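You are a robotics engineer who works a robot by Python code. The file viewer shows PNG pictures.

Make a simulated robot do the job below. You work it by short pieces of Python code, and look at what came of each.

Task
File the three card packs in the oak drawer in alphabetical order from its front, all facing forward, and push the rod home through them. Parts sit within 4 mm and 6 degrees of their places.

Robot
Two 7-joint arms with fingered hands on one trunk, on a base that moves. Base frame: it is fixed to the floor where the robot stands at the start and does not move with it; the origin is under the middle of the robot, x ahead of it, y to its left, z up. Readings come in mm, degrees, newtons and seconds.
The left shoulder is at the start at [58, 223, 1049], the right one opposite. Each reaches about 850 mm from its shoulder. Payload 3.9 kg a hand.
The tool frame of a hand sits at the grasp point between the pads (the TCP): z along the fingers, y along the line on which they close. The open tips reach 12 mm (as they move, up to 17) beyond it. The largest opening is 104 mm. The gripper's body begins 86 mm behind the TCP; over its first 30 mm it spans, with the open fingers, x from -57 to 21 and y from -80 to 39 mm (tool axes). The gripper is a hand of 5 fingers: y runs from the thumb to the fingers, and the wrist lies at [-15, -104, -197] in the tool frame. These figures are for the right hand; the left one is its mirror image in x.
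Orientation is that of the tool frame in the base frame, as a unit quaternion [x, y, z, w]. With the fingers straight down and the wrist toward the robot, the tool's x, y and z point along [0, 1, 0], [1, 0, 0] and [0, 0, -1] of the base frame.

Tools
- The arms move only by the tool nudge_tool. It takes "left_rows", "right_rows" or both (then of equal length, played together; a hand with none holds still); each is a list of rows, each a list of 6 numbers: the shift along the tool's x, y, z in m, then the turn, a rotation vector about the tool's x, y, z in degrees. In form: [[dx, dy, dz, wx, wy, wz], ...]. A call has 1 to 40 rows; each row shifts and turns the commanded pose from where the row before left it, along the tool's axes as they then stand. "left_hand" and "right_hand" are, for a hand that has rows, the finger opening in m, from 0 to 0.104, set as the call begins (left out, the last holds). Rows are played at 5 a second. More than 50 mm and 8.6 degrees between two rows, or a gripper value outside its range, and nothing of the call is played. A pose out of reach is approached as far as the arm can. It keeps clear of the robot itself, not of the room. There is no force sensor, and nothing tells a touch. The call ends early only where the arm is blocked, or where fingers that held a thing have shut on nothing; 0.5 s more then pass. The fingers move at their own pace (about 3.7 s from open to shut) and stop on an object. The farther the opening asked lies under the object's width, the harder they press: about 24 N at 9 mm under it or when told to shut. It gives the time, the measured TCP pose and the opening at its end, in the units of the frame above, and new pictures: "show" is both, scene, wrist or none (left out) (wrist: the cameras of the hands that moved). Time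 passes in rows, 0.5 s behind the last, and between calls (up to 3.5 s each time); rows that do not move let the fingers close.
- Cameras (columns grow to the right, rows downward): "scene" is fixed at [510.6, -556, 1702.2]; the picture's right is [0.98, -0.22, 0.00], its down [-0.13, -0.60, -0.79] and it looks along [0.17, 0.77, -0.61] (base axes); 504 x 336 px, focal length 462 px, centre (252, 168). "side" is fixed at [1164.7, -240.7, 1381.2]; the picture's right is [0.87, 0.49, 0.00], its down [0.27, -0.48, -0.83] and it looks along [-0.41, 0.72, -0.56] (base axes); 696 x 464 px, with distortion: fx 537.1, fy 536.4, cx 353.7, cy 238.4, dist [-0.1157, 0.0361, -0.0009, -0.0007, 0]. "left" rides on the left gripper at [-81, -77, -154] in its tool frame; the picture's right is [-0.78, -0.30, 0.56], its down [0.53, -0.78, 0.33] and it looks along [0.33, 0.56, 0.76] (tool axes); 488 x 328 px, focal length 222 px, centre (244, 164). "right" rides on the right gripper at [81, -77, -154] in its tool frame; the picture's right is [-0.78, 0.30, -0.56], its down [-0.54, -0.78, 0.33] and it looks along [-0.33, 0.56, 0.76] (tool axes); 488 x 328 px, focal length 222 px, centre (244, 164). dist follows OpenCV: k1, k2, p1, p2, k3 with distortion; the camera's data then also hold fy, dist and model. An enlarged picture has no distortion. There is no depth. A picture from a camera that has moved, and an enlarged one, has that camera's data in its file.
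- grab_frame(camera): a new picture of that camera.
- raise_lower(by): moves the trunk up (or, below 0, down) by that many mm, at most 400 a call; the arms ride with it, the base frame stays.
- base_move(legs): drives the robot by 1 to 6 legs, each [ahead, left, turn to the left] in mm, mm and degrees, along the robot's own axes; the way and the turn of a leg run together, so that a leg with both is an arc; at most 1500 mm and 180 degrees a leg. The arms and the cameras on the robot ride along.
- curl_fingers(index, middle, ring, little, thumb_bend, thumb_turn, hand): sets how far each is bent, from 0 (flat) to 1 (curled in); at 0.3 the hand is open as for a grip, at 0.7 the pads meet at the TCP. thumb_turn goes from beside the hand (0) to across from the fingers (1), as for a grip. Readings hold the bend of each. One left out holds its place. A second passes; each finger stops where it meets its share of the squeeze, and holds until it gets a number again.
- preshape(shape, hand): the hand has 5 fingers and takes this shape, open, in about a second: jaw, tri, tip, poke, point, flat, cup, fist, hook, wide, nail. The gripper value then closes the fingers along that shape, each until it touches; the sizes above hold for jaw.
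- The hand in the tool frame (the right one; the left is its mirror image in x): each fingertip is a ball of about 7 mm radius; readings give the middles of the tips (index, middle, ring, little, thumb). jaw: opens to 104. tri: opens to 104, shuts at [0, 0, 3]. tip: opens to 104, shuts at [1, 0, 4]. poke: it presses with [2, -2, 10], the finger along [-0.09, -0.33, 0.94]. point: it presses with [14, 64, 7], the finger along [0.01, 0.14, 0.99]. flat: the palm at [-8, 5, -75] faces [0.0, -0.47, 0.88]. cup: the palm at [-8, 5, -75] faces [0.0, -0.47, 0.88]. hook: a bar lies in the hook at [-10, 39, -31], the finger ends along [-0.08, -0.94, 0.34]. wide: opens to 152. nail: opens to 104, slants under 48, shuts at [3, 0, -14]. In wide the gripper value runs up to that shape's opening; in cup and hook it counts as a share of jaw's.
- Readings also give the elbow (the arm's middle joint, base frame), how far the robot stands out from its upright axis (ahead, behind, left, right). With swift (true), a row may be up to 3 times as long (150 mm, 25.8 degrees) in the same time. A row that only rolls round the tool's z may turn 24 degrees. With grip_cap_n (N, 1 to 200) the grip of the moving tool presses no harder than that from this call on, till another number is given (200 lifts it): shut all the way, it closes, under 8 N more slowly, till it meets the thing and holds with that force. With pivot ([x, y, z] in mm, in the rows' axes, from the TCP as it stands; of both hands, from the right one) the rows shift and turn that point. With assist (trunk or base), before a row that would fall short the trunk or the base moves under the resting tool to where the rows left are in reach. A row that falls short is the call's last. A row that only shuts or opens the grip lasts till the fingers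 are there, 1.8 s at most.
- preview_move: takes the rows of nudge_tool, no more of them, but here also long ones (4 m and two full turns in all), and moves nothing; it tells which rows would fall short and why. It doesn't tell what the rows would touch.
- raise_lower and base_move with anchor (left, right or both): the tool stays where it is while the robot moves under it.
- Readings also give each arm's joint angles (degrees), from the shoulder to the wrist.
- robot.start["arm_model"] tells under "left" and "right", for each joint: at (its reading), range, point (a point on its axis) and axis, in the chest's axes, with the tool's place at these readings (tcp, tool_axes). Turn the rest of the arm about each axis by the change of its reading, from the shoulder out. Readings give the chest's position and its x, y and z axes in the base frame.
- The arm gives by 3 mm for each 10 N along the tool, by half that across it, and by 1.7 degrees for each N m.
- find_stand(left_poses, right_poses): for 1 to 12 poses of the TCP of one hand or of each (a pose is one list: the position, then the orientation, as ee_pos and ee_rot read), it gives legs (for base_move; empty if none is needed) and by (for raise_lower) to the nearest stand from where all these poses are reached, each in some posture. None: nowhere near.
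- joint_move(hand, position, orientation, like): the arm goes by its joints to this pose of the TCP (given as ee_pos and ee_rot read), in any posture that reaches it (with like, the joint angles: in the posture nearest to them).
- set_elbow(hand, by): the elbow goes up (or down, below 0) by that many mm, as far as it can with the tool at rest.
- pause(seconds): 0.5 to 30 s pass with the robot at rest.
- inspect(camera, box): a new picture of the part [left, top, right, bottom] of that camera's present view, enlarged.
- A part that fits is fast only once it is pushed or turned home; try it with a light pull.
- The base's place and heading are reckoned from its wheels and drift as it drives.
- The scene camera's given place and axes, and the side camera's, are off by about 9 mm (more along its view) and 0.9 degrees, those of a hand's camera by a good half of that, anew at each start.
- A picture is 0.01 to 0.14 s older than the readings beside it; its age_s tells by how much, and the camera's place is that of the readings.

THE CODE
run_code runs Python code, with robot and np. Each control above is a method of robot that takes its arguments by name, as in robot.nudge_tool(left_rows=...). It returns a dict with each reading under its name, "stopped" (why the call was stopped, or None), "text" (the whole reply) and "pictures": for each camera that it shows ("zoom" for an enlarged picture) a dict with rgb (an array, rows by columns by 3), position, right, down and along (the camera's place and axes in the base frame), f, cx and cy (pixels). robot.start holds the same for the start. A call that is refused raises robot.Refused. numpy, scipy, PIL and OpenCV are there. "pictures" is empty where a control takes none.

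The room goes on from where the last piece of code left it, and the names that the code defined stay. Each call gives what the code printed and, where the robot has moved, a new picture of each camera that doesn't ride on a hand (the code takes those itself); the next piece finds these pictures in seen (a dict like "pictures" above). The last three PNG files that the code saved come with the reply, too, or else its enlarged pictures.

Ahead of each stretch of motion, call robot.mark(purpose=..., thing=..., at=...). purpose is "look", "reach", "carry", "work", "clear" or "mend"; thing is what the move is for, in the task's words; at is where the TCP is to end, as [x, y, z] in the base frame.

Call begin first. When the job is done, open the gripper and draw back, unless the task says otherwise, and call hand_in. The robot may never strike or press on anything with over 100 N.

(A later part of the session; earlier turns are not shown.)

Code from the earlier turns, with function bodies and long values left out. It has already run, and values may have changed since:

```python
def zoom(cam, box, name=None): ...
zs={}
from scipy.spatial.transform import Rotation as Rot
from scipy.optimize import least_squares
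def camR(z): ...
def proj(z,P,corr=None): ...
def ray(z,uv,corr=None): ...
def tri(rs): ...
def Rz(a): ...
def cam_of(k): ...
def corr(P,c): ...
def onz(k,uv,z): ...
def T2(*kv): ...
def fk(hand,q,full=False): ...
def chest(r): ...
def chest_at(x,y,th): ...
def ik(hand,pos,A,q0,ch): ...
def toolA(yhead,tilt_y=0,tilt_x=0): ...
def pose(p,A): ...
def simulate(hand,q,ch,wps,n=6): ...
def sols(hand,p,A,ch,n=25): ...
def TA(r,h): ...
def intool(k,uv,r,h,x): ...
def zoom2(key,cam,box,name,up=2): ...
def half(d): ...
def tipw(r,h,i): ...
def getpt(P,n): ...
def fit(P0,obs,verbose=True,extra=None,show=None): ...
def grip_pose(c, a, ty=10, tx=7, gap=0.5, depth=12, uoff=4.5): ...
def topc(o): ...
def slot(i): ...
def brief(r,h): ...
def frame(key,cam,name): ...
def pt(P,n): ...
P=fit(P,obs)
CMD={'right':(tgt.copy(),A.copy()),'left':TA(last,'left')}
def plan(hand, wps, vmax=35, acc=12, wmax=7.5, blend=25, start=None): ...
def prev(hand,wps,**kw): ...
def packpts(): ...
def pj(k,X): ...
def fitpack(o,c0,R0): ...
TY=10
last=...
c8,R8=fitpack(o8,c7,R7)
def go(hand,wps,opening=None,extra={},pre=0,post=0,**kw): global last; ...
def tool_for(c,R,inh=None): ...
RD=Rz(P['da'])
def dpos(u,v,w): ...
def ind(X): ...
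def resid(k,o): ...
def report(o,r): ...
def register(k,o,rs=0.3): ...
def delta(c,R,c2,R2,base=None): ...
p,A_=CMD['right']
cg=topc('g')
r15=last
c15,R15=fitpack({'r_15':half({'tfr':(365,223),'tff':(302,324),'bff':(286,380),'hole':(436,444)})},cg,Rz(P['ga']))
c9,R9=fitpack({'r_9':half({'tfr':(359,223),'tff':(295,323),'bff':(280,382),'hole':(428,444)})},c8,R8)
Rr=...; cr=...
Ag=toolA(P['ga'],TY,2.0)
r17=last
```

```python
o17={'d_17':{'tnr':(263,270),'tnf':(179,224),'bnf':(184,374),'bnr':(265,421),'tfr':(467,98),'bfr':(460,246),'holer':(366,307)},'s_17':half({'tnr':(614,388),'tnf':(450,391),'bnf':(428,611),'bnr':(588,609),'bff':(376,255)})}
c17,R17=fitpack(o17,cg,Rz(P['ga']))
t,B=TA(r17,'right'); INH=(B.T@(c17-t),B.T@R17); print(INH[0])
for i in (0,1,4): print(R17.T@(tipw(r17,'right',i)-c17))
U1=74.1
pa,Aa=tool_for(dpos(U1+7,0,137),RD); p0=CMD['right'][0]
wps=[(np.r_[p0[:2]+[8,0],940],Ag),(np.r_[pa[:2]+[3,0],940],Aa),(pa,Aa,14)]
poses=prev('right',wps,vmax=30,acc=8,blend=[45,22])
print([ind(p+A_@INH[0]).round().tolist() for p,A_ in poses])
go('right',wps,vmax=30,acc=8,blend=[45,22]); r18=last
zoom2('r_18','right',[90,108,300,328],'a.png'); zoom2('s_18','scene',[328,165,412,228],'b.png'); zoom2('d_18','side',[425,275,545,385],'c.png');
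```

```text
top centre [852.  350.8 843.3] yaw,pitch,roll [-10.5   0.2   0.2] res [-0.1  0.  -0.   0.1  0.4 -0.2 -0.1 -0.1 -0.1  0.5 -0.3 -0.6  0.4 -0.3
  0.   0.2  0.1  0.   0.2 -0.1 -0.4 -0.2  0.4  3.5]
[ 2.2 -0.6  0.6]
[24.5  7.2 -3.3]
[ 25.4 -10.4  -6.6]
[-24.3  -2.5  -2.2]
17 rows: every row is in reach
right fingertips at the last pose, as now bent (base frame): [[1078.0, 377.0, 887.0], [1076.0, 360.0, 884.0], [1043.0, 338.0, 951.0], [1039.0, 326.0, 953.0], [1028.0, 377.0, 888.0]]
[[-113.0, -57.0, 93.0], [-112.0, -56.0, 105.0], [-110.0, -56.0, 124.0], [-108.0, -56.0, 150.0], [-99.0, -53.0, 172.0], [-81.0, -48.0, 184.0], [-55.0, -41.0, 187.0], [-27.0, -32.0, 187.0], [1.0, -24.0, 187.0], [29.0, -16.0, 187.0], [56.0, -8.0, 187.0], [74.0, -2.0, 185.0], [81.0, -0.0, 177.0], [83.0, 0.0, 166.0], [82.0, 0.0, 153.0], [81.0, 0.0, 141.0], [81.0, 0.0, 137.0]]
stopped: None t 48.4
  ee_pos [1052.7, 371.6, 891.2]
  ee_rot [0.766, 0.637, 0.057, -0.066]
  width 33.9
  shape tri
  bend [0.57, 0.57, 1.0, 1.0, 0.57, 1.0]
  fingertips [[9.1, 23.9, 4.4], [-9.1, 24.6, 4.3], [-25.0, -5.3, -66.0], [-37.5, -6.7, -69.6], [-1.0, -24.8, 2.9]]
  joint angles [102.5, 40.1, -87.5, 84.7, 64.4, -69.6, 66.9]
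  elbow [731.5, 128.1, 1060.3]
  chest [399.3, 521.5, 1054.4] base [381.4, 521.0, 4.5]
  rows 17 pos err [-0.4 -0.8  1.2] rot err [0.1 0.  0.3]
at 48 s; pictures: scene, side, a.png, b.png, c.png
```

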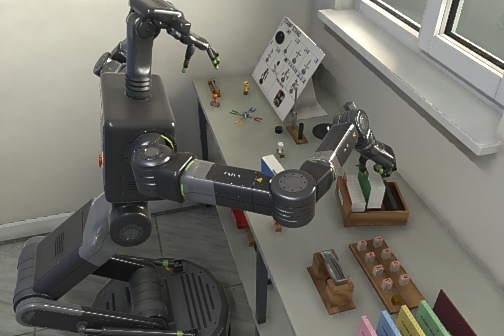

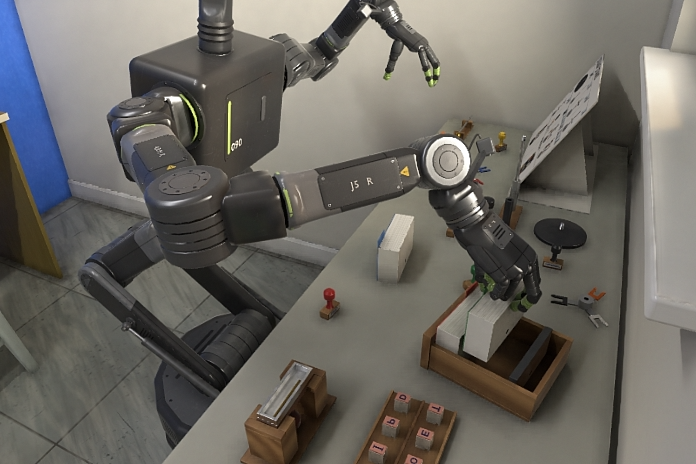

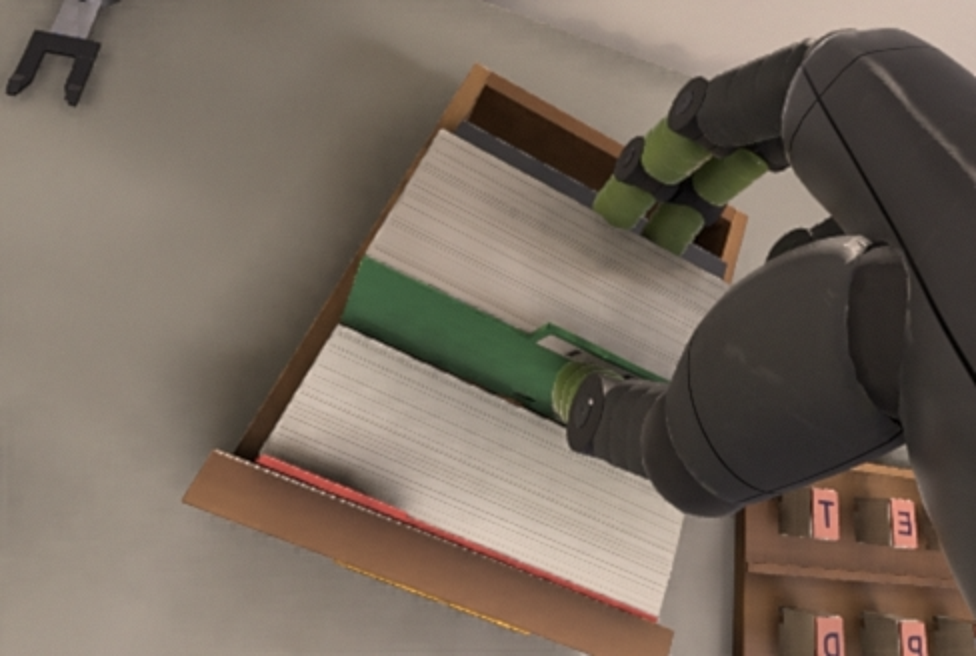

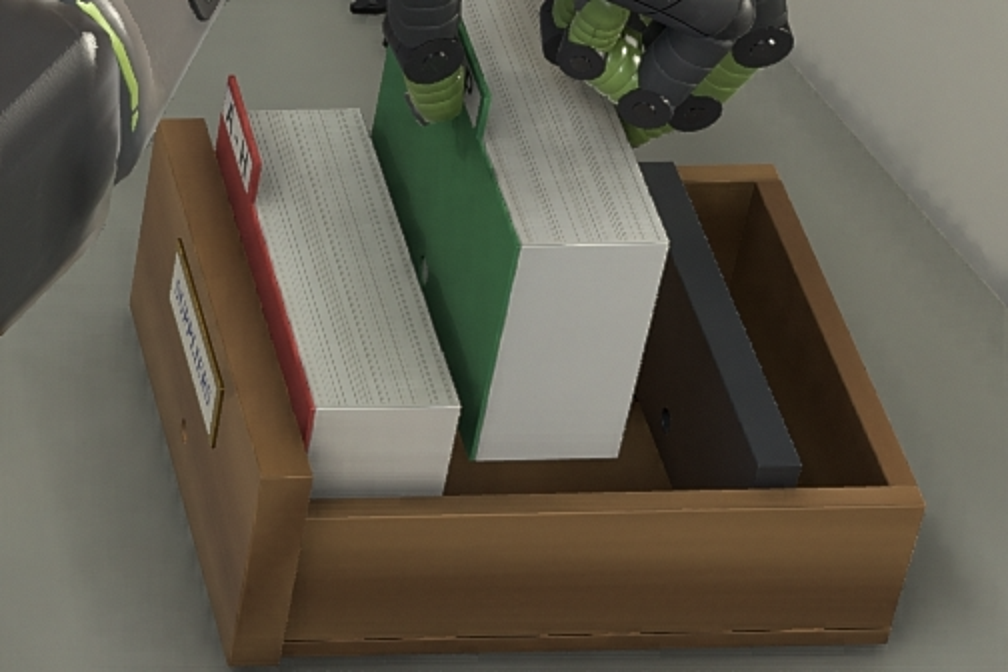

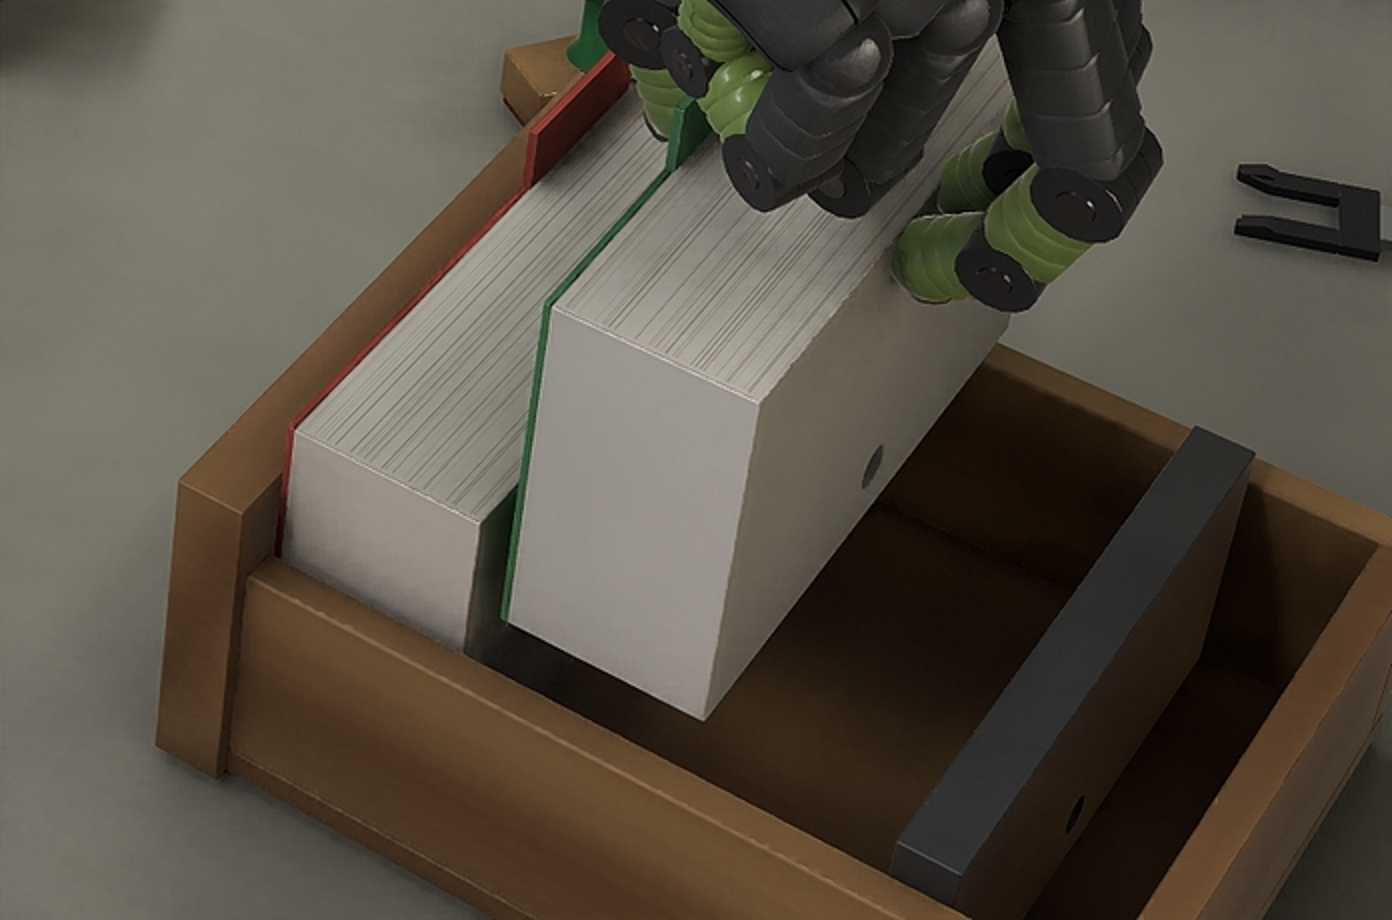

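```python
register('r_18',half({'p_tfi':(216,449),'p_tfo':(181,501),'p_tni':(674,631),'k_tf':(476,63),'f_fr':(464,120),'k_tn':(747,218)}))
ored={'s_18':half({'tnr':(461,406),'tnf':(311,408),'tfr':(359,108)}),'d_18':half({'tnr':(479,523),'tnf':(288,425)}),'r_18':half({'tfr':(339,324),'tnf':(656,622)})}
cr,Rr=fitpack(ored,cr,Rr); print('red',ind(cr))
o18={'s_18':half({'tnr':(669,242),'tnf':(517,245),'bnf':(471,461),'bnr':(618,457)}),
'd_18':half({'tnr':(760,403),'tnf':(546,302),'bnf':(501,617),'bnr':(704,721),'bfr':(1008,330),'holer':(873,467)}),'r_18':half({'tfr':(441,128),'tff':(361,260)})}
c18,R18=report(o18,r18)
```

```text
offset [-0.   5.4 -3.4 -0.2  0.1  0.2] res [-0.3 -0.1  0.1 -0.   0.1  0.   0.8  0.2 -0.6  0.3 -0.  -0.7]
top centre [1006.6  383.6  834.5] yaw,pitch,roll [-10.4   0.3   0.2] res [-0.7  0.  -0.3  0.1  0.1 -0.   0.3 -0.1  0.3  0.   0.2  0.2  0.2 -0.2]
red [34.   0.6 81.7]
expected [ 80.8  -0.9 138.2] [0.3 0.  0. ]
top centre [1051.   375.1  889.8] yaw,pitch,roll [-10.    0.1   0.5] res [ 0.   0.  -0.   0.1  0.  -0.2 -0.   0.   0.1 -0.2  0.   0.1  0.1  0.1
 -0.2 -0.1  0.  -0.1 -0.   0.2]
['s_18', 'd_18'] in drawer [ 79.2   0.  137. ] [0.1 0.1 0.5]
top centre [1050.8  376.   889.1] yaw,pitch,roll [-9.7 -0.   0.3] res [-0.4 -0.2 -0.4  0.1 -0.1 -0.1 -0.2 -0.1  0.4 -0.3  0.2  0.1  0.4  0.3
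  0.2 -0.1 -0.3 -0.  -0.   0.1  0.2  0.6  0.7 -0.4]
['s_18', 'd_18', 'r_18'] in drawer [ 78.8   0.9 136.2] [ 0.4 -0.   0.3]
{'tnf': [59.7, -61.8, 135.9], 'tnr': [98.8, -61.5, 135.9], 'tff': [58.8, 63.3, 136.6], 'tfr': [98.0, 63.5, 136.6], 'bnf': [59.7, -61.4, 61.2], 'bnr': [98.8, -61.1, 61.2], 'bff': [58.9, 63.7, 61.9], 'bfr': [98.0, 63.9, 61.9], 'hole': [59.3, 1.1, 73.3], 'holer': [98.4, 1.4, 73.4]}
tip [26.5  5.4 -1.4]
tip [ 26.9 -12.6  -4.3]
tip [-22.3  -4.3  -0.2]
at 48 s; pictures: none, as the robot has not moved
```

```python
c18m=dpos(79.0,0.4,136.6); R18m=RD@Rot.from_euler('ZYX',[0.25,0.05,0.4],degrees=True).as_matrix(); Rt=RD@Rz(-0.3)
w1=delta(c18m,R18m,dpos(76,0.1,120),Rt); w2=delta(c18m,R18m,dpos(74.3,0.1,95),Rt)
go('right',[w1+(7,),w2+(8,)],blend=8,acc=4); r19=last
zoom2('r_19','right',[90,108,300,328],'a.png'); zoom2('s_19','scene',[328,165,412,228],'b.png'); zoom2('d_19','side',[425,275,545,385],'c.png');
```

```text
stopped: None t 50.5
  ee_pos [1049.9, 368.4, 859.8]
  ee_rot [0.771, 0.631, 0.063, -0.058]
  width 35.8
  shape tri
  bend [0.57, 0.57, 1.0, 1.0, 0.57, 1.0]
  fingertips [[6.9, 24.9, 3.9], [-8.3, 24.8, 2.4], [-25.0, -5.3, -66.0], [-37.5, -6.7, -69.6], [-2.1, -24.1, 2.0]]
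  joint angles [98.9, 41.1, -88.0, 86.4, 59.8, -67.3, 70.3]
  elbow [733.4, 123.5, 1043.5]
  chest [398.8, 521.4, 1054.8] base [381.5, 521.0, 4.5]
  rows 8 pos err [ 1.5 -4.5 11.4] rot err [ 0.2 -1.1 -0.1]
at 51 s; pictures: scene, side, a.png, b.png, c.png
```

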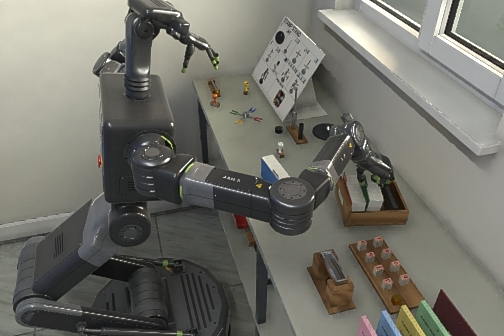

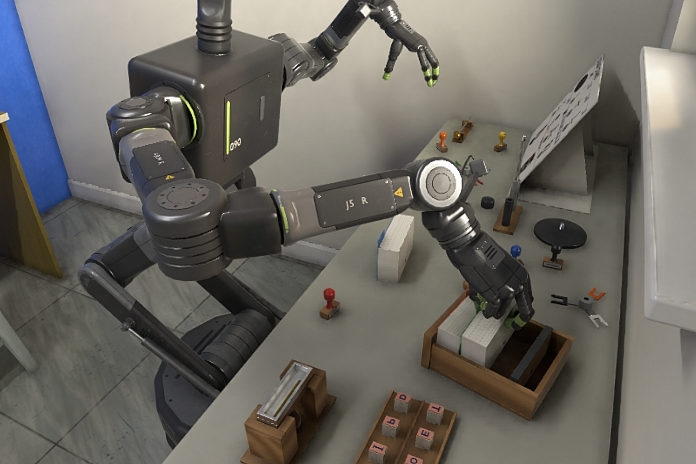

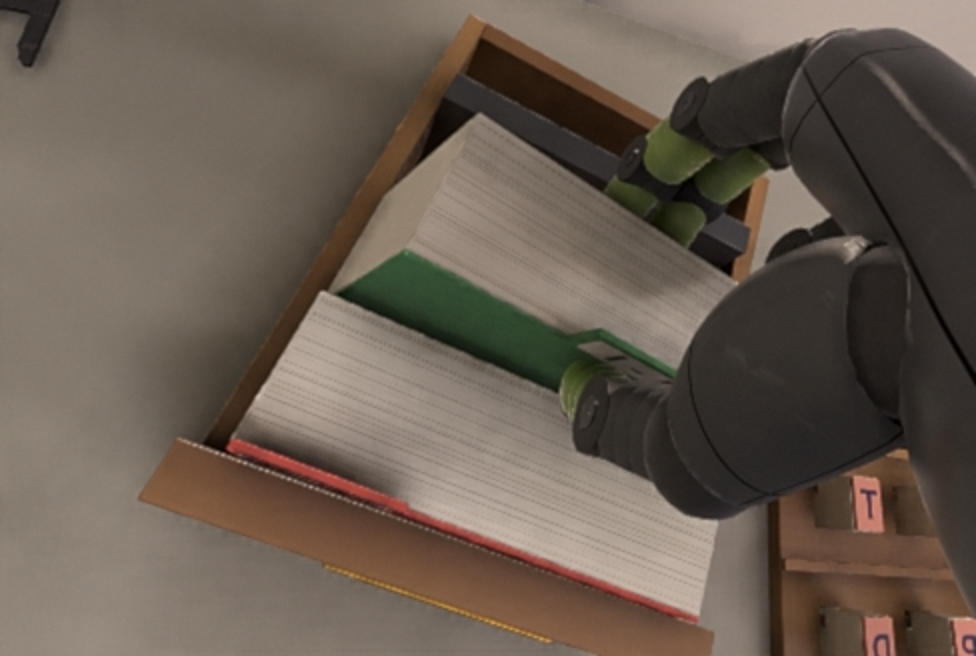

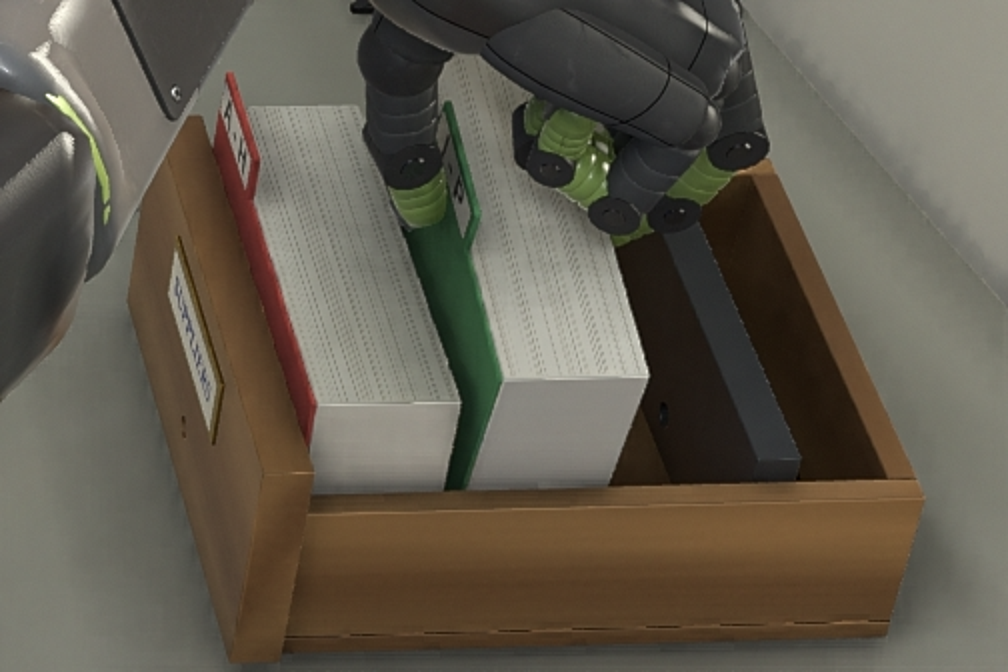

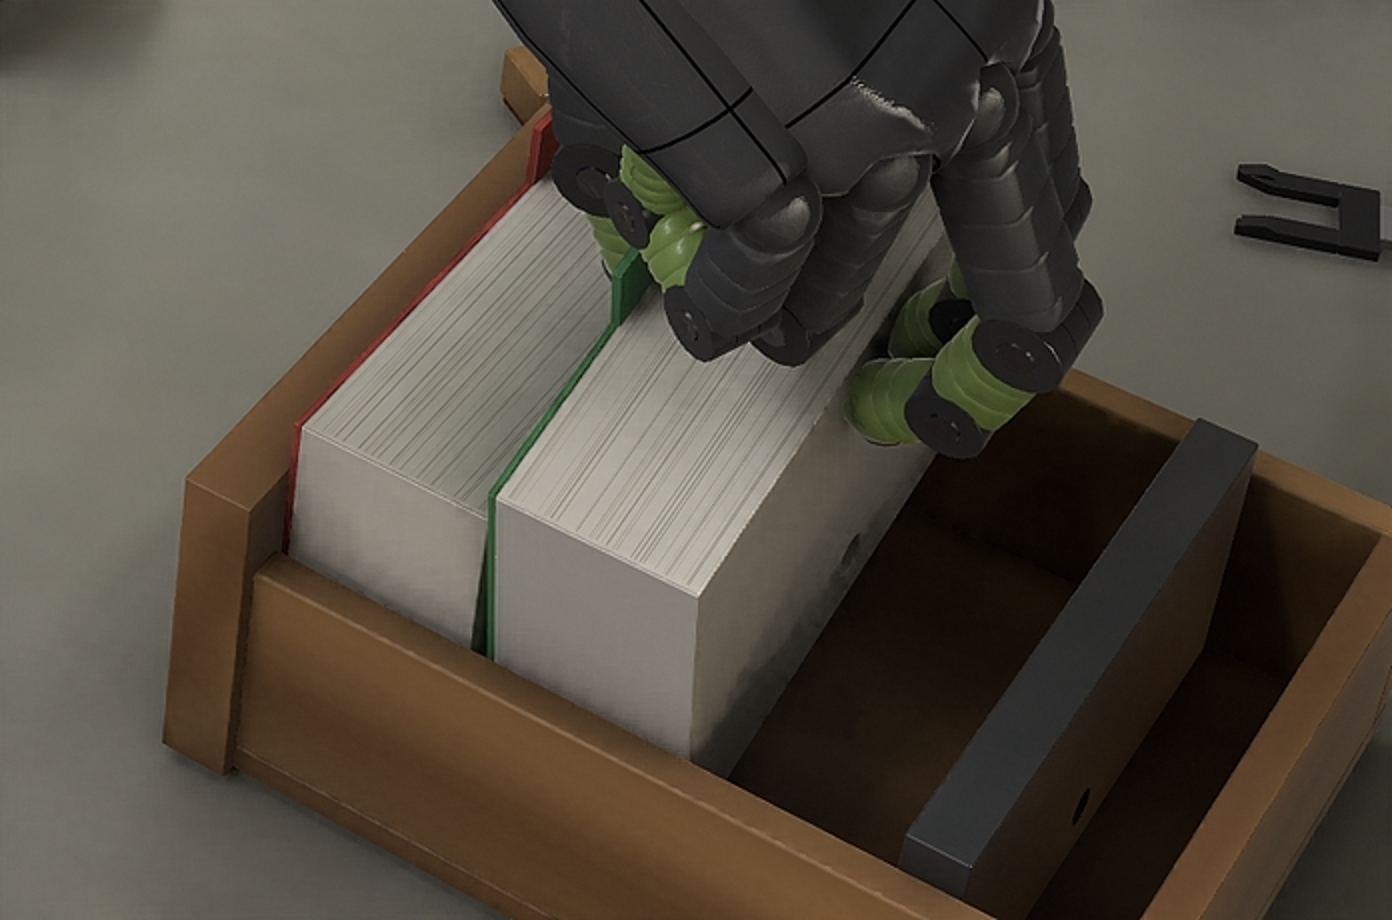

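```python
def fitdrawer(o):
    global RD
    def f(v):
        Q=dict(P); Q.update(dx=v[0],dy=v[1],da=v[2]); r=[]
        for k,ob in o.items():
            X=np.array([pt(Q,n) for n in ob]); ppm=zs[k]['f']/((X-zs[k]['position'])@zs[k]['along'])
            r+=list(((pj(k,X)-np.array(list(ob.values())))/ppm[:,None]).ravel())
        return r
    s=least_squares(f,[P['dx'],P['dy'],P['da']],loss='soft_l1',f_scale=0.5); print('drawer',s.x.round(2).tolist(),'res',np.array(s.fun).round(1)); return s.x
print(P['dx'],P['dy'],P['da'])
d0=fitdrawer({'s_18':half({'p_tno':(260,478),'p_tni':(310,477),'p_tfo':(160,119),'p_tfi':(205,118),'p_bno':(228,667),'p_bfo':(130,303),'f_nf':(758,465),'f_nr':(800,464),'k_bn':(888,641)}),'d_18':half({'p_tno':(180,481),'p_tni':(243,513),'p_bno':(155,746),'p_bni':(218,779),'f_ff':(1196,425),'f_fr':(1255,452),'f_nf':(897,842),'f_nr':(961,875)})})
d1=fitdrawer({'s_19':half({'p_tno':(264,474),'p_tni':(313,472),'p_tfi':(203,115),'p_bno':(230,663),'p_bfo':(127,301),'f_nf':(758,459),'f_nr':(800,457),'k_bn':(887,635)}),'d_19':half({'p_tno':(186,478),'p_tni':(250,509),'p_bno':(163,742),'p_bni':(227,774),'f_ff':(1199,418),'f_fr':(1258,444),'f_nf':(907,834),'f_nr':(971,866)})})
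P['dx']+=d1[0]-d0[0];P['dy']+=d1[1]-d0[1];P['da']+=d1[2]-d0[2]; RD=Rz(P['da'])
register('r_19',half({'p_tfi':(177,437),'p_tfo':(137,498),'p_tni':(714,632),'k_tf':(469,13),'f_fr':(460,73),'f_ff':(443,96),'f_nr':(751,229),'f_nf':(745,254),'k_tn':(770,181)}))
o19={'s_19':half({'tnr':(648,376),'tnf':(498,380)}),'d_19':half({'tnr':(698,597),'tnf':(488,493),'holer':(851,551)}),'r_19':half({'tfr':(478,111),'tff':(403,252)})}
c19,R19=report(o19,r19)
zoom2('r_19b','right',[120,120,210,240],'a.png');
```

```text
973.0703916489659 389.0256472697429 -10.114484047130576
drawer [973.07, 389.18, -10.1] res [ 0.1 -0.2  0.5 -0.3 -1.  -0.1 -0.3 -0.1 -0.1  0.2 -0.1  0.3 -0.   0.5
  0.1  0.5 -0.5  0.4 -0.  -0.3  0.1 -0.1  0.5  0.1  0.   0.2  0.2  0.1
  0.3 -0.   0.  -0.  -0.  -0. ]
drawer [973.42, 390.53, -9.63] res [-0.5 -0.1  0.1  0.  -0.6 -0.1 -0.2  0.2  0.  -0.  -0.1  0.3 -0.   0.6
 -0.4 -0.1  0.2 -0.2  0.3  0.1  0.3  0.4 -0.3  0.6  0.2 -0.1  0.3 -0.2
  0.   0.1  0.   0.2]
offset [ 0.2  3.9 -0.3 -0.   0.2  0.2] res [-0.  -0.1 -0.   0.   0.1  0.2  1.3  0.4 -1.  -0.1  0.1  0.  -0.   0.1
  0.2 -0.1 -0.6 -0.8]
expected [ 78.5  -6.6 106.8] [-1.2 -1.1 -0. ]
top centre [1047.7  364.7  865.1] yaw,pitch,roll [-9.8  0.1 12.2] res [ 0.   0.1 -0.   0.  -0.1 -0.2  0.2  0.  -0.  -0. ]
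['s_19', 'd_19'] in drawer [ 77.6 -12.9 112.3] [-0.2  0.1 12.2]
top centre [1047.6  365.6  864.3] yaw,pitch,roll [-9.5  0.1 12. ] res [-0.3 -0.  -0.2  0.   0.3 -0.3  0.5  0.1 -0.1  0.   0.3  0.4  0.1 -0.1]
['s_19', 'd_19', 'r_19'] in drawer [ 77.3 -12.  111.5] [ 0.1  0.1 12. ]
{'tnf': [57.8, -73.2, 98.5], 'tnr': [97.0, -73.1, 98.4], 'tff': [57.6, 49.1, 124.5], 'tfr': [96.7, 49.2, 124.5], 'bnf': [57.7, -57.7, 25.4], 'bnr': [96.9, -57.6, 25.4], 'bff': [57.4, 64.7, 51.5], 'bfr': [96.6, 64.8, 51.5], 'hole': [57.6, 1.0, 50.0], 'holer': [96.8, 1.1, 50.0]}
tip [26.9  8.  -9.3]
tip [26.3 -7.1 -7.2]
tip [-22.3   0.8  -7. ]
at 51 s; pictures: a.png
```

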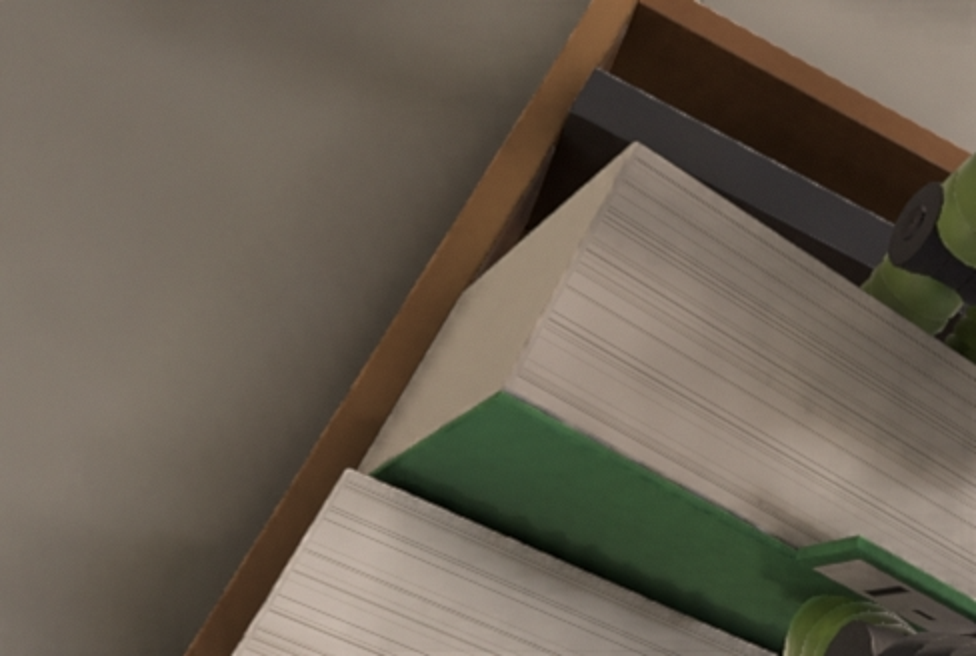

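```python
def tilted(u,phi,d,g=0,yaw=0):
    R=Rot.from_euler('ZYX',[yaw,0,phi],degrees=True).as_matrix()
    c=np.array([u,-63.3+g,51.3])+R@np.array([0,P['W']/2,P['H']-d])
    return dpos(*c),RD@R
robot.mark(purpose='mend',thing='card pack I-P',at=(slot(1)+[0,-3,12]).round().tolist())
c19m=dpos(77.4,-12.4,111.9)
w1=delta(c19m,R19,*tilted(77.4,8,11,0.0),base=TA(r19,'right'))
go('right',[w1+(6,)],acc=4,wmax=2); r20=last
zoom2('r_20','right',[90,108,300,328],'a.png'); zoom2('s_20','scene',[328,165,412,228],'b.png'); zoom2('d_20','side',[425,275,545,385],'c.png');
```

```text
stopped: None t 52.3
  ee_pos [1050.3, 370.5, 869.8]
  ee_rot [0.773, 0.632, 0.037, -0.035]
  width 33.3
  shape tri
  bend [0.56, 0.56, 1.0, 1.0, 0.58, 1.0]
  fingertips [[9.5, 24.9, 4.0], [-7.6, 25.7, 4.1], [-25.0, -5.3, -66.0], [-37.5, -6.7, -69.6], [-0.8, -24.4, 3.3]]
  joint angles [101.6, 39.2, -89.9, 86.1, 59.8, -70.8, 69.8]
  elbow [736.2, 130.3, 1058.4]
  chest [400.7, 521.7, 1054.8] base [381.4, 521.1, 4.5]
  rows 6 pos err [ 0.1  0.3 -0.9] rot err [0.  0.  0.1]
at 52 s; pictures: scene, side, a.png, b.png, c.png
```

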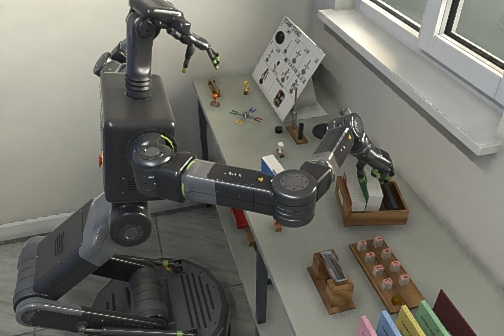

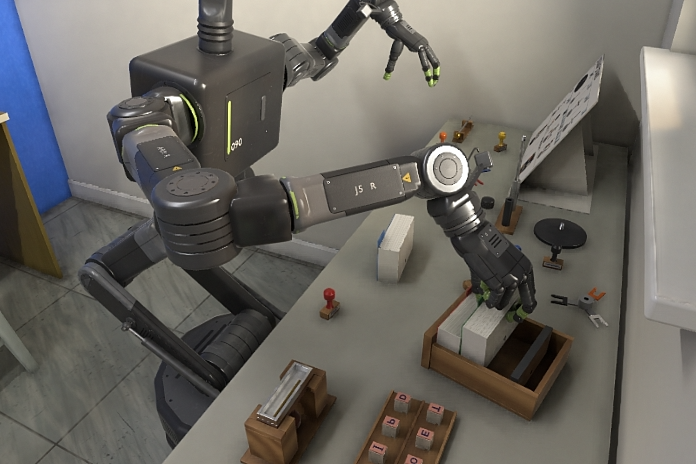

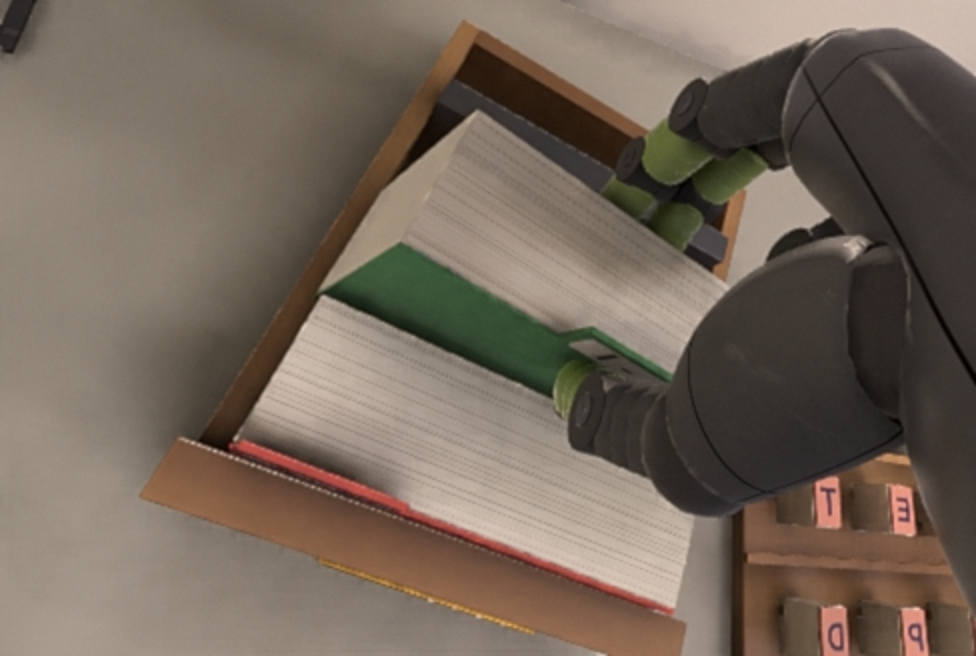

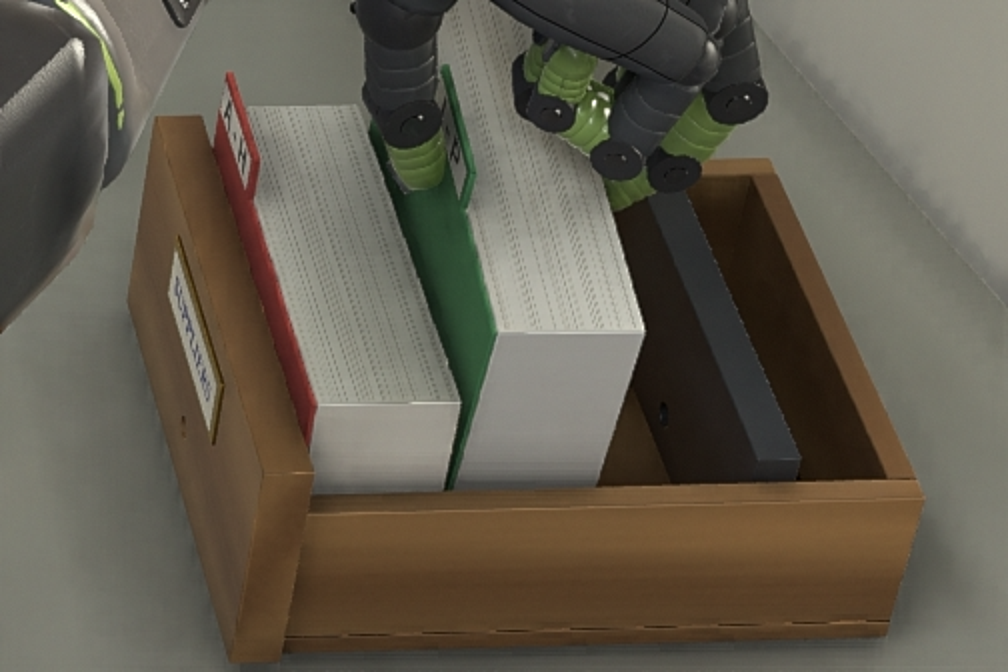

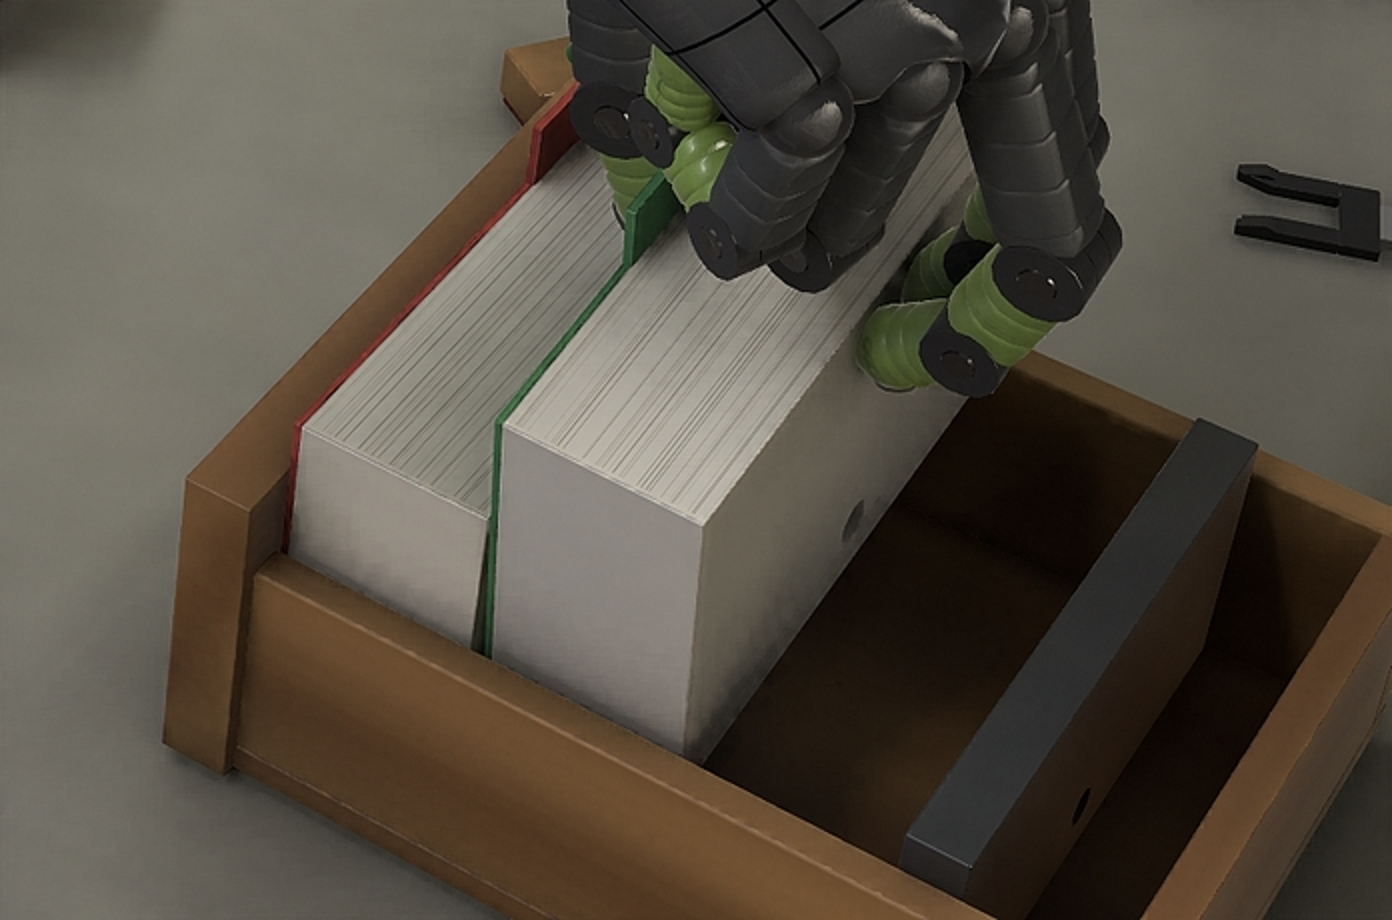

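```python
register('r_20',half({'p_tfi':(179,436),'p_tfo':(138,496),'p_tni':(686,622),'k_tf':(464,18),'f_fr':(454,78),'f_ff':(438,101),'f_nr':(729,238),'f_nf':(722,261),'k_tn':(747,191)}))
o20={'s_20':half({'tnr':(644,330),'tnf':(493,332)}),'d_20':half({'tnr':(703,526),'tnf':(495,421),'holer':(853,521)}),'r_20':half({'tfr':(476,108),'tff':(398,245)})}
c20,R20=report(o20,r20)
```

```text
offset [-0.4  4.7 -1.4 -0.   0.3  0.1] res [-0.2 -0.1  0.3 -0.1  0.2  0.2  0.7  0.2 -0.9 -0.  -0.1 -0.  -0.1  0.1
  0.4  0.3 -0.4 -0.9]
expected [ 78.6  -4.4 116.6] [-1.1 -1.2 -4. ]
top centre [1047.5  369.2  873.4] yaw,pitch,roll [-11.1  -0.    8.2] res [ 0.1  0.4 -0.   0.3  0.  -0.4  0.2 -0.2 -0.  -0. ]
['s_20', 'd_20'] in drawer [ 76.6  -8.5 120.6] [-1.5 -0.   8.2]
top centre [1047.6  369.7  873. ] yaw,pitch,roll [-11.    0.    8.1] res [-0.   0.3 -0.2  0.2  0.3 -0.4  0.4 -0.2 -0.  -0.   0.3  0.5 -0.1 -0.1]
['s_20', 'd_20', 'r_20'] in drawer [ 76.5  -7.9 120.2] [-1.3  0.   8.1]
{'tnf': [55.5, -69.4, 111.4], 'tnr': [94.7, -70.3, 111.3], 'tff': [58.4, 54.4, 129.0], 'tfr': [97.6, 53.5, 129.0], 'bnf': [55.7, -58.8, 37.4], 'bnr': [94.8, -59.7, 37.4], 'bff': [58.6, 64.9, 55.1], 'bfr': [97.8, 64.0, 55.0], 'hole': [57.1, 1.4, 57.9], 'holer': [96.3, 0.5, 57.9]}
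tip [27.5  9.9 -7.9]
tip [28.2 -7.2 -7.3]
tip [-21.9   0.1  -6.5]
at 52 s; pictures: none, as the robot has not moved
```

```python
c20m=dpos(76.5,-8.2,120.4)
ws=[delta(c20m,R20,*tilted(77,7,11.5,-0.2))+(2,),delta(c20m,R20,*tilted(76.5,2,10,-0.2))+(3,),delta(c20m,R20,*tilted(76,0.3,11,0.3))+(3,)]
go('right',ws,acc=3,wmax=1.6,blend=1.5); r21=last
zoom2('r_21','right',[90,108,300,328],'a.png'); zoom2('s_21','scene',[328,165,412,228],'b.png'); zoom2('d_21','side',[425,275,545,385],'c.png');
```

```text
stopped: None t 54.2
  ee_pos [1049.7, 377.9, 863.9]
  ee_rot [0.768, 0.641, -0.014, 0.011]
  width 33.2
  shape tri
  bend [0.56, 0.56, 1.0, 1.0, 0.58, 1.0]
  fingertips [[9.5, 24.9, 4.0], [-7.6, 25.7, 4.1], [-25.0, -5.3, -66.0], [-37.5, -6.7, -69.6], [-0.8, -24.4, 3.3]]
  joint angles [102.8, 34.3, -92.2, 83.3, 57.9, -75.8, 67.5]
  elbow [751.2, 154.5, 1065.3]
  chest [400.8, 521.8, 1054.9] base [381.4, 521.0, 4.5]
  rows 7 pos err [-1.2  0.6 -1.6] rot err [-0.  -0.2 -0.1]
at 54 s; pictures: scene, side, a.png, b.png, c.png
```

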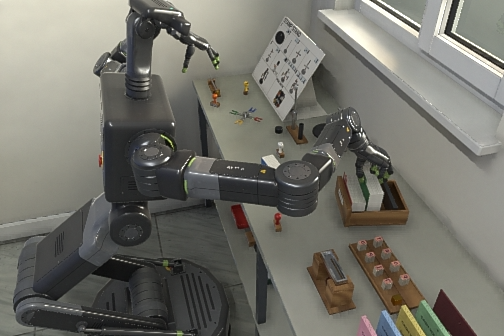

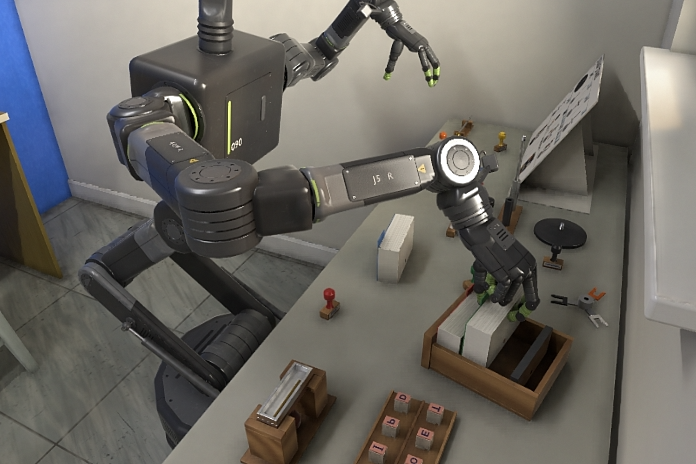

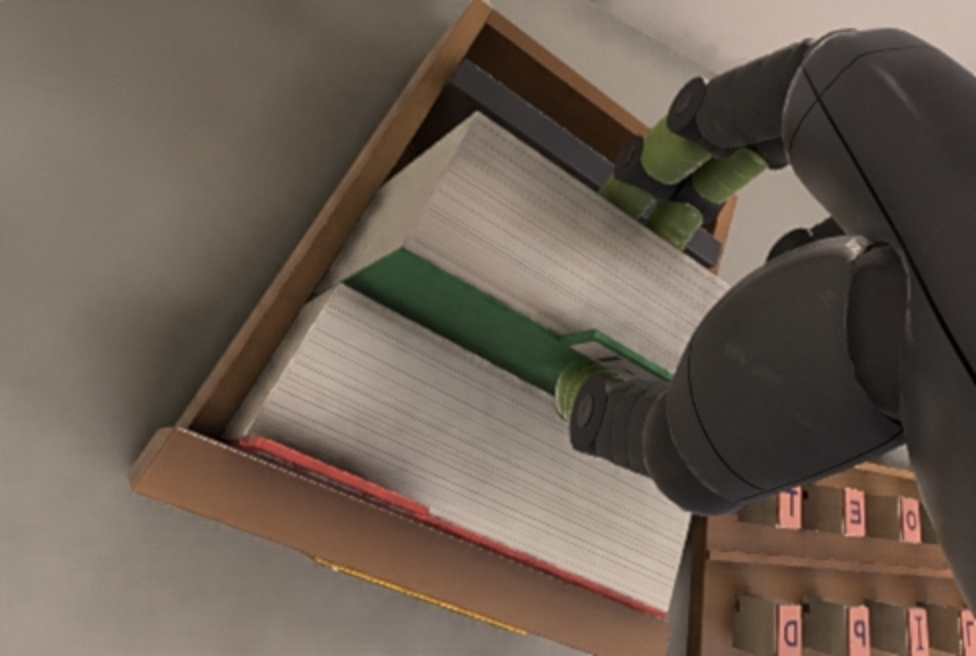

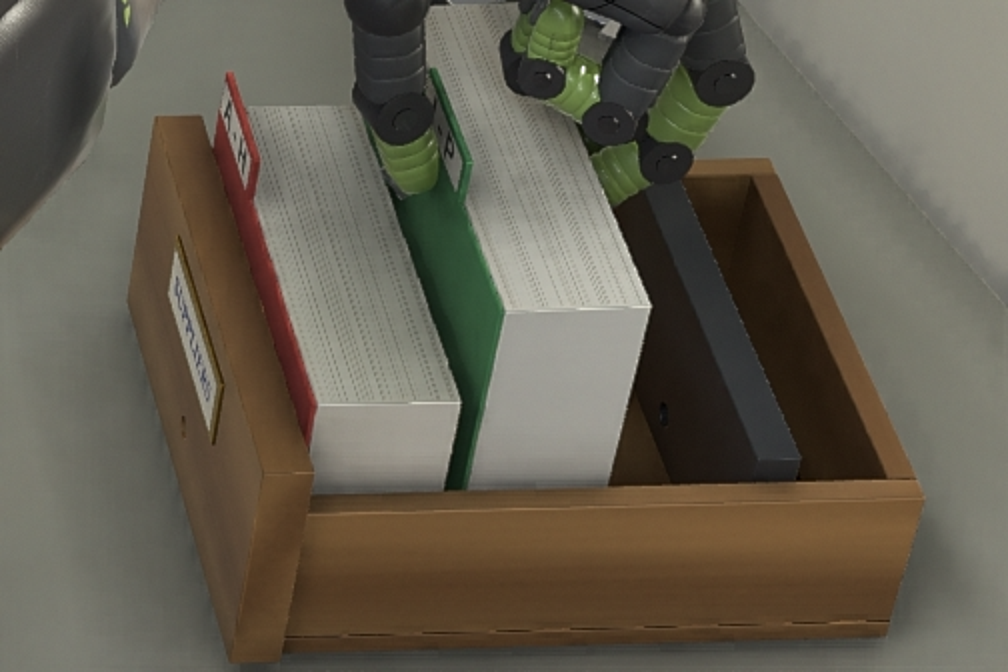

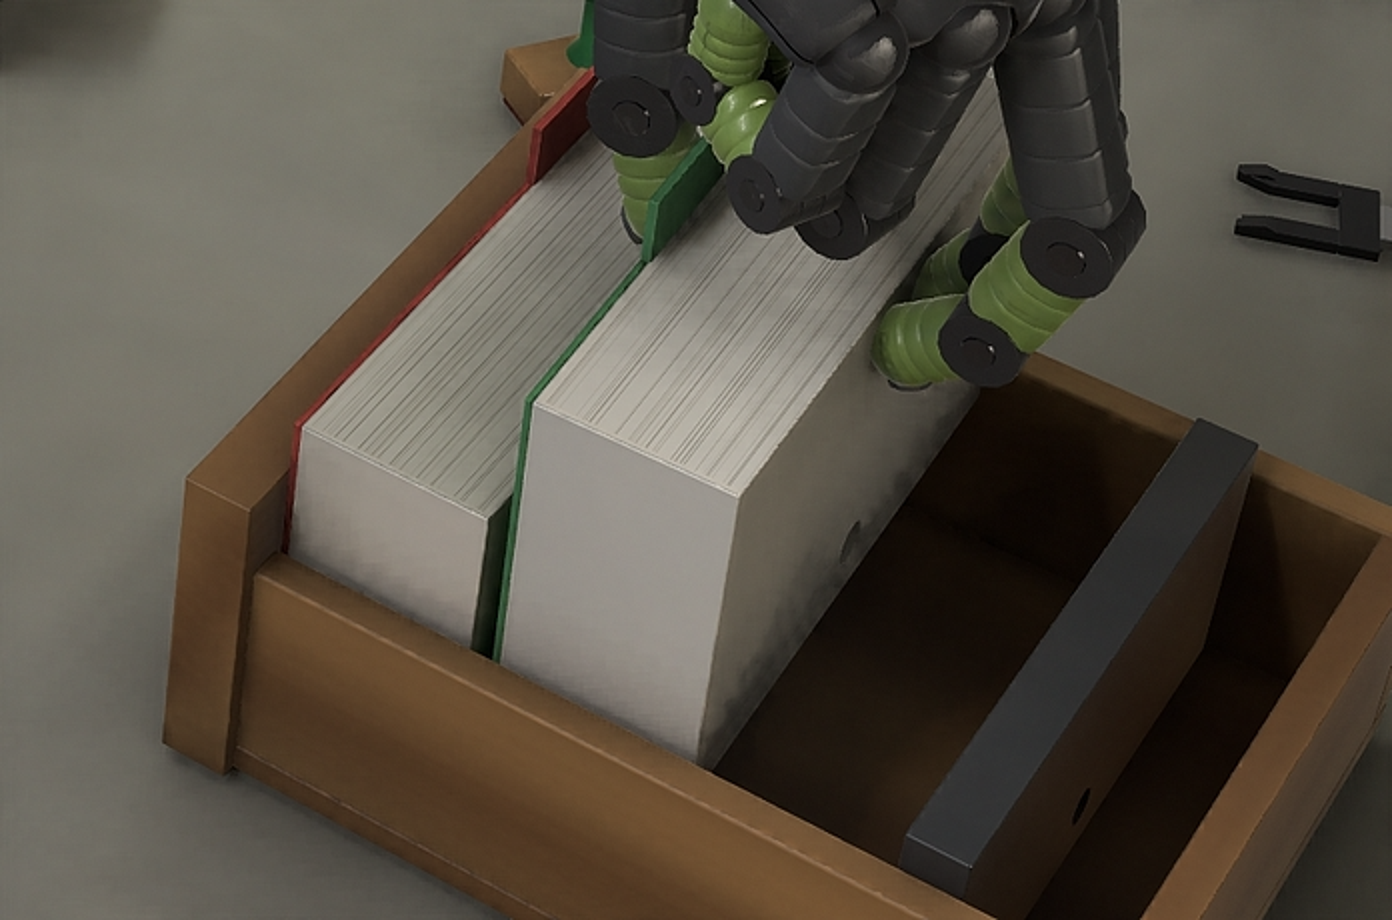

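```python
o21={'s_21':half({'tnr':(651,306),'tnf':(501,311)}),'d_21':half({'tnr':(740,498),'tnf':(527,399),'holer':(850,542)})}
register('r_21',half({'p_tfi':(173,426),'p_tfo':(133,488),'f_fr':(467,58),'f_ff':(451,82),'f_nr':(720,242),'f_nf':(712,267)}))
o21['r_21']=half({'tfr':(477,109),'tff':(400,248)})
c21,R21=report(o21,r21)
ored={'s_21':half({'tnr':(460,401),'tnf':(313,404),'tfr':(357,105)}),'d_21':half({'tnr':(486,519),'tnf':(295,422)}),'r_21':half({'tfr':(340,281),'tnf':(667,618)})}
cr,Rr=fitpack(ored,cr,Rr); print('red',ind(cr),Rot.from_matrix(RD.T@Rr).as_euler('ZYX',degrees=True))
```

```text
offset [-0.9  4.7 -2.1 -0.2  0.2  0.1] res [ 0.8 -0.4 -0.1  0.1 -0.9  0.2 -0.4 -0.2  0.   0.7  0.8 -0.1]
expected [ 76.7   2.7 110.4] [  0.2  -1.4 -11.9]
top centre [1049.3  375.4  869. ] yaw,pitch,roll [-9.   0.1  1.5] res [-0.   0.1  0.   0.1 -0.  -0.2  0.1 -0.1 -0.  -0. ]
['s_21', 'd_21'] in drawer [ 77.3  -2.  116.2] [0.7 0.1 1.5]
top centre [1049.2  375.9  868.6] yaw,pitch,roll [-8.8  0.1  1.4] res [-0.2  0.  -0.1  0.1  0.2 -0.2  0.3  0.  -0.  -0.   0.1  0.4  0.1 -0.2]
['s_21', 'd_21', 'r_21'] in drawer [ 77.1  -1.5 115.7] [0.8 0.1 1.4]
{'tnf': [58.4, -64.3, 114.2], 'tnr': [97.6, -63.8, 114.1], 'tff': [56.6, 60.7, 117.3], 'tfr': [95.7, 61.3, 117.3], 'bnf': [58.3, -62.5, 39.5], 'bnr': [97.5, -61.9, 39.5], 'bff': [56.5, 62.6, 42.7], 'bfr': [95.6, 63.1, 42.6], 'hole': [57.4, -0.2, 52.9], 'holer': [96.6, 0.3, 52.9]}
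tip [25.4 10.5 -9.3]
tip [25.7 -6.6 -8.3]
tip [-24.2   1.5  -8. ]
top centre [1006.9  384.7  834.9] yaw,pitch,roll [-9.9  0.8  0. ] res [ 0.   0.2 -0.3 -0.1  0.   0.   0.3 -0.1  0.1 -0.2  0.4  0.6 -0.2 -0.2]
red [34.  -0.  82.1] [-0.3  0.8  0. ]
at 54 s; pictures: none, as the robot has not moved
```

```python
robot.mark(purpose='carry',thing='card pack I-P',at=(slot(1)+[0,0,14]).round().tolist())
c21m=dpos(77.2,-1.7,116.0); Rt=RD@Rz(-0.3)
base=(CMD['right'][0]+0.5*(TA(r21,'right')[0]-CMD['right'][0]),CMD['right'][1])
ws=[delta(c21m,R21,dpos(75.2,-0.4,110),Rt,base)+(4,),delta(c21m,R21,dpos(73.9,-0.3,101),Rt,base)+(4,)]
go('right',ws,acc=3,wmax=1.6,blend=3); r22=last
zoom2('r_22','right',[90,108,300,328],'a.png'); zoom2('s_22','scene',[328,165,412,228],'b.png'); zoom2('d_22','side',[425,275,545,385],'c.png');
```

```text
stopped: None t 55.7
  ee_pos [1047.3, 379.1, 848.9]
  ee_rot [0.774, 0.633, -0.025, 0.018]
  width 33.6
  shape tri
  bend [0.56, 0.56, 1.0, 1.0, 0.58, 1.0]
  fingertips [[9.5, 24.9, 4.0], [-7.6, 25.7, 4.1], [-25.0, -5.3, -66.0], [-37.5, -6.7, -69.6], [-0.8, -24.4, 3.3]]
  joint angles [101.6, 33.2, -93.0, 83.4, 56.1, -76.9, 69.6]
  elbow [752.1, 160.1, 1056.6]
  chest [401.1, 521.8, 1054.9] base [381.5, 521.0, 4.5]
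  rows 6 pos err [ 0.  -0.3 -0.8] rot err [-0.   0.1 -0.1]
at 56 s; pictures: scene, side, a.png, b.png, c.png
```

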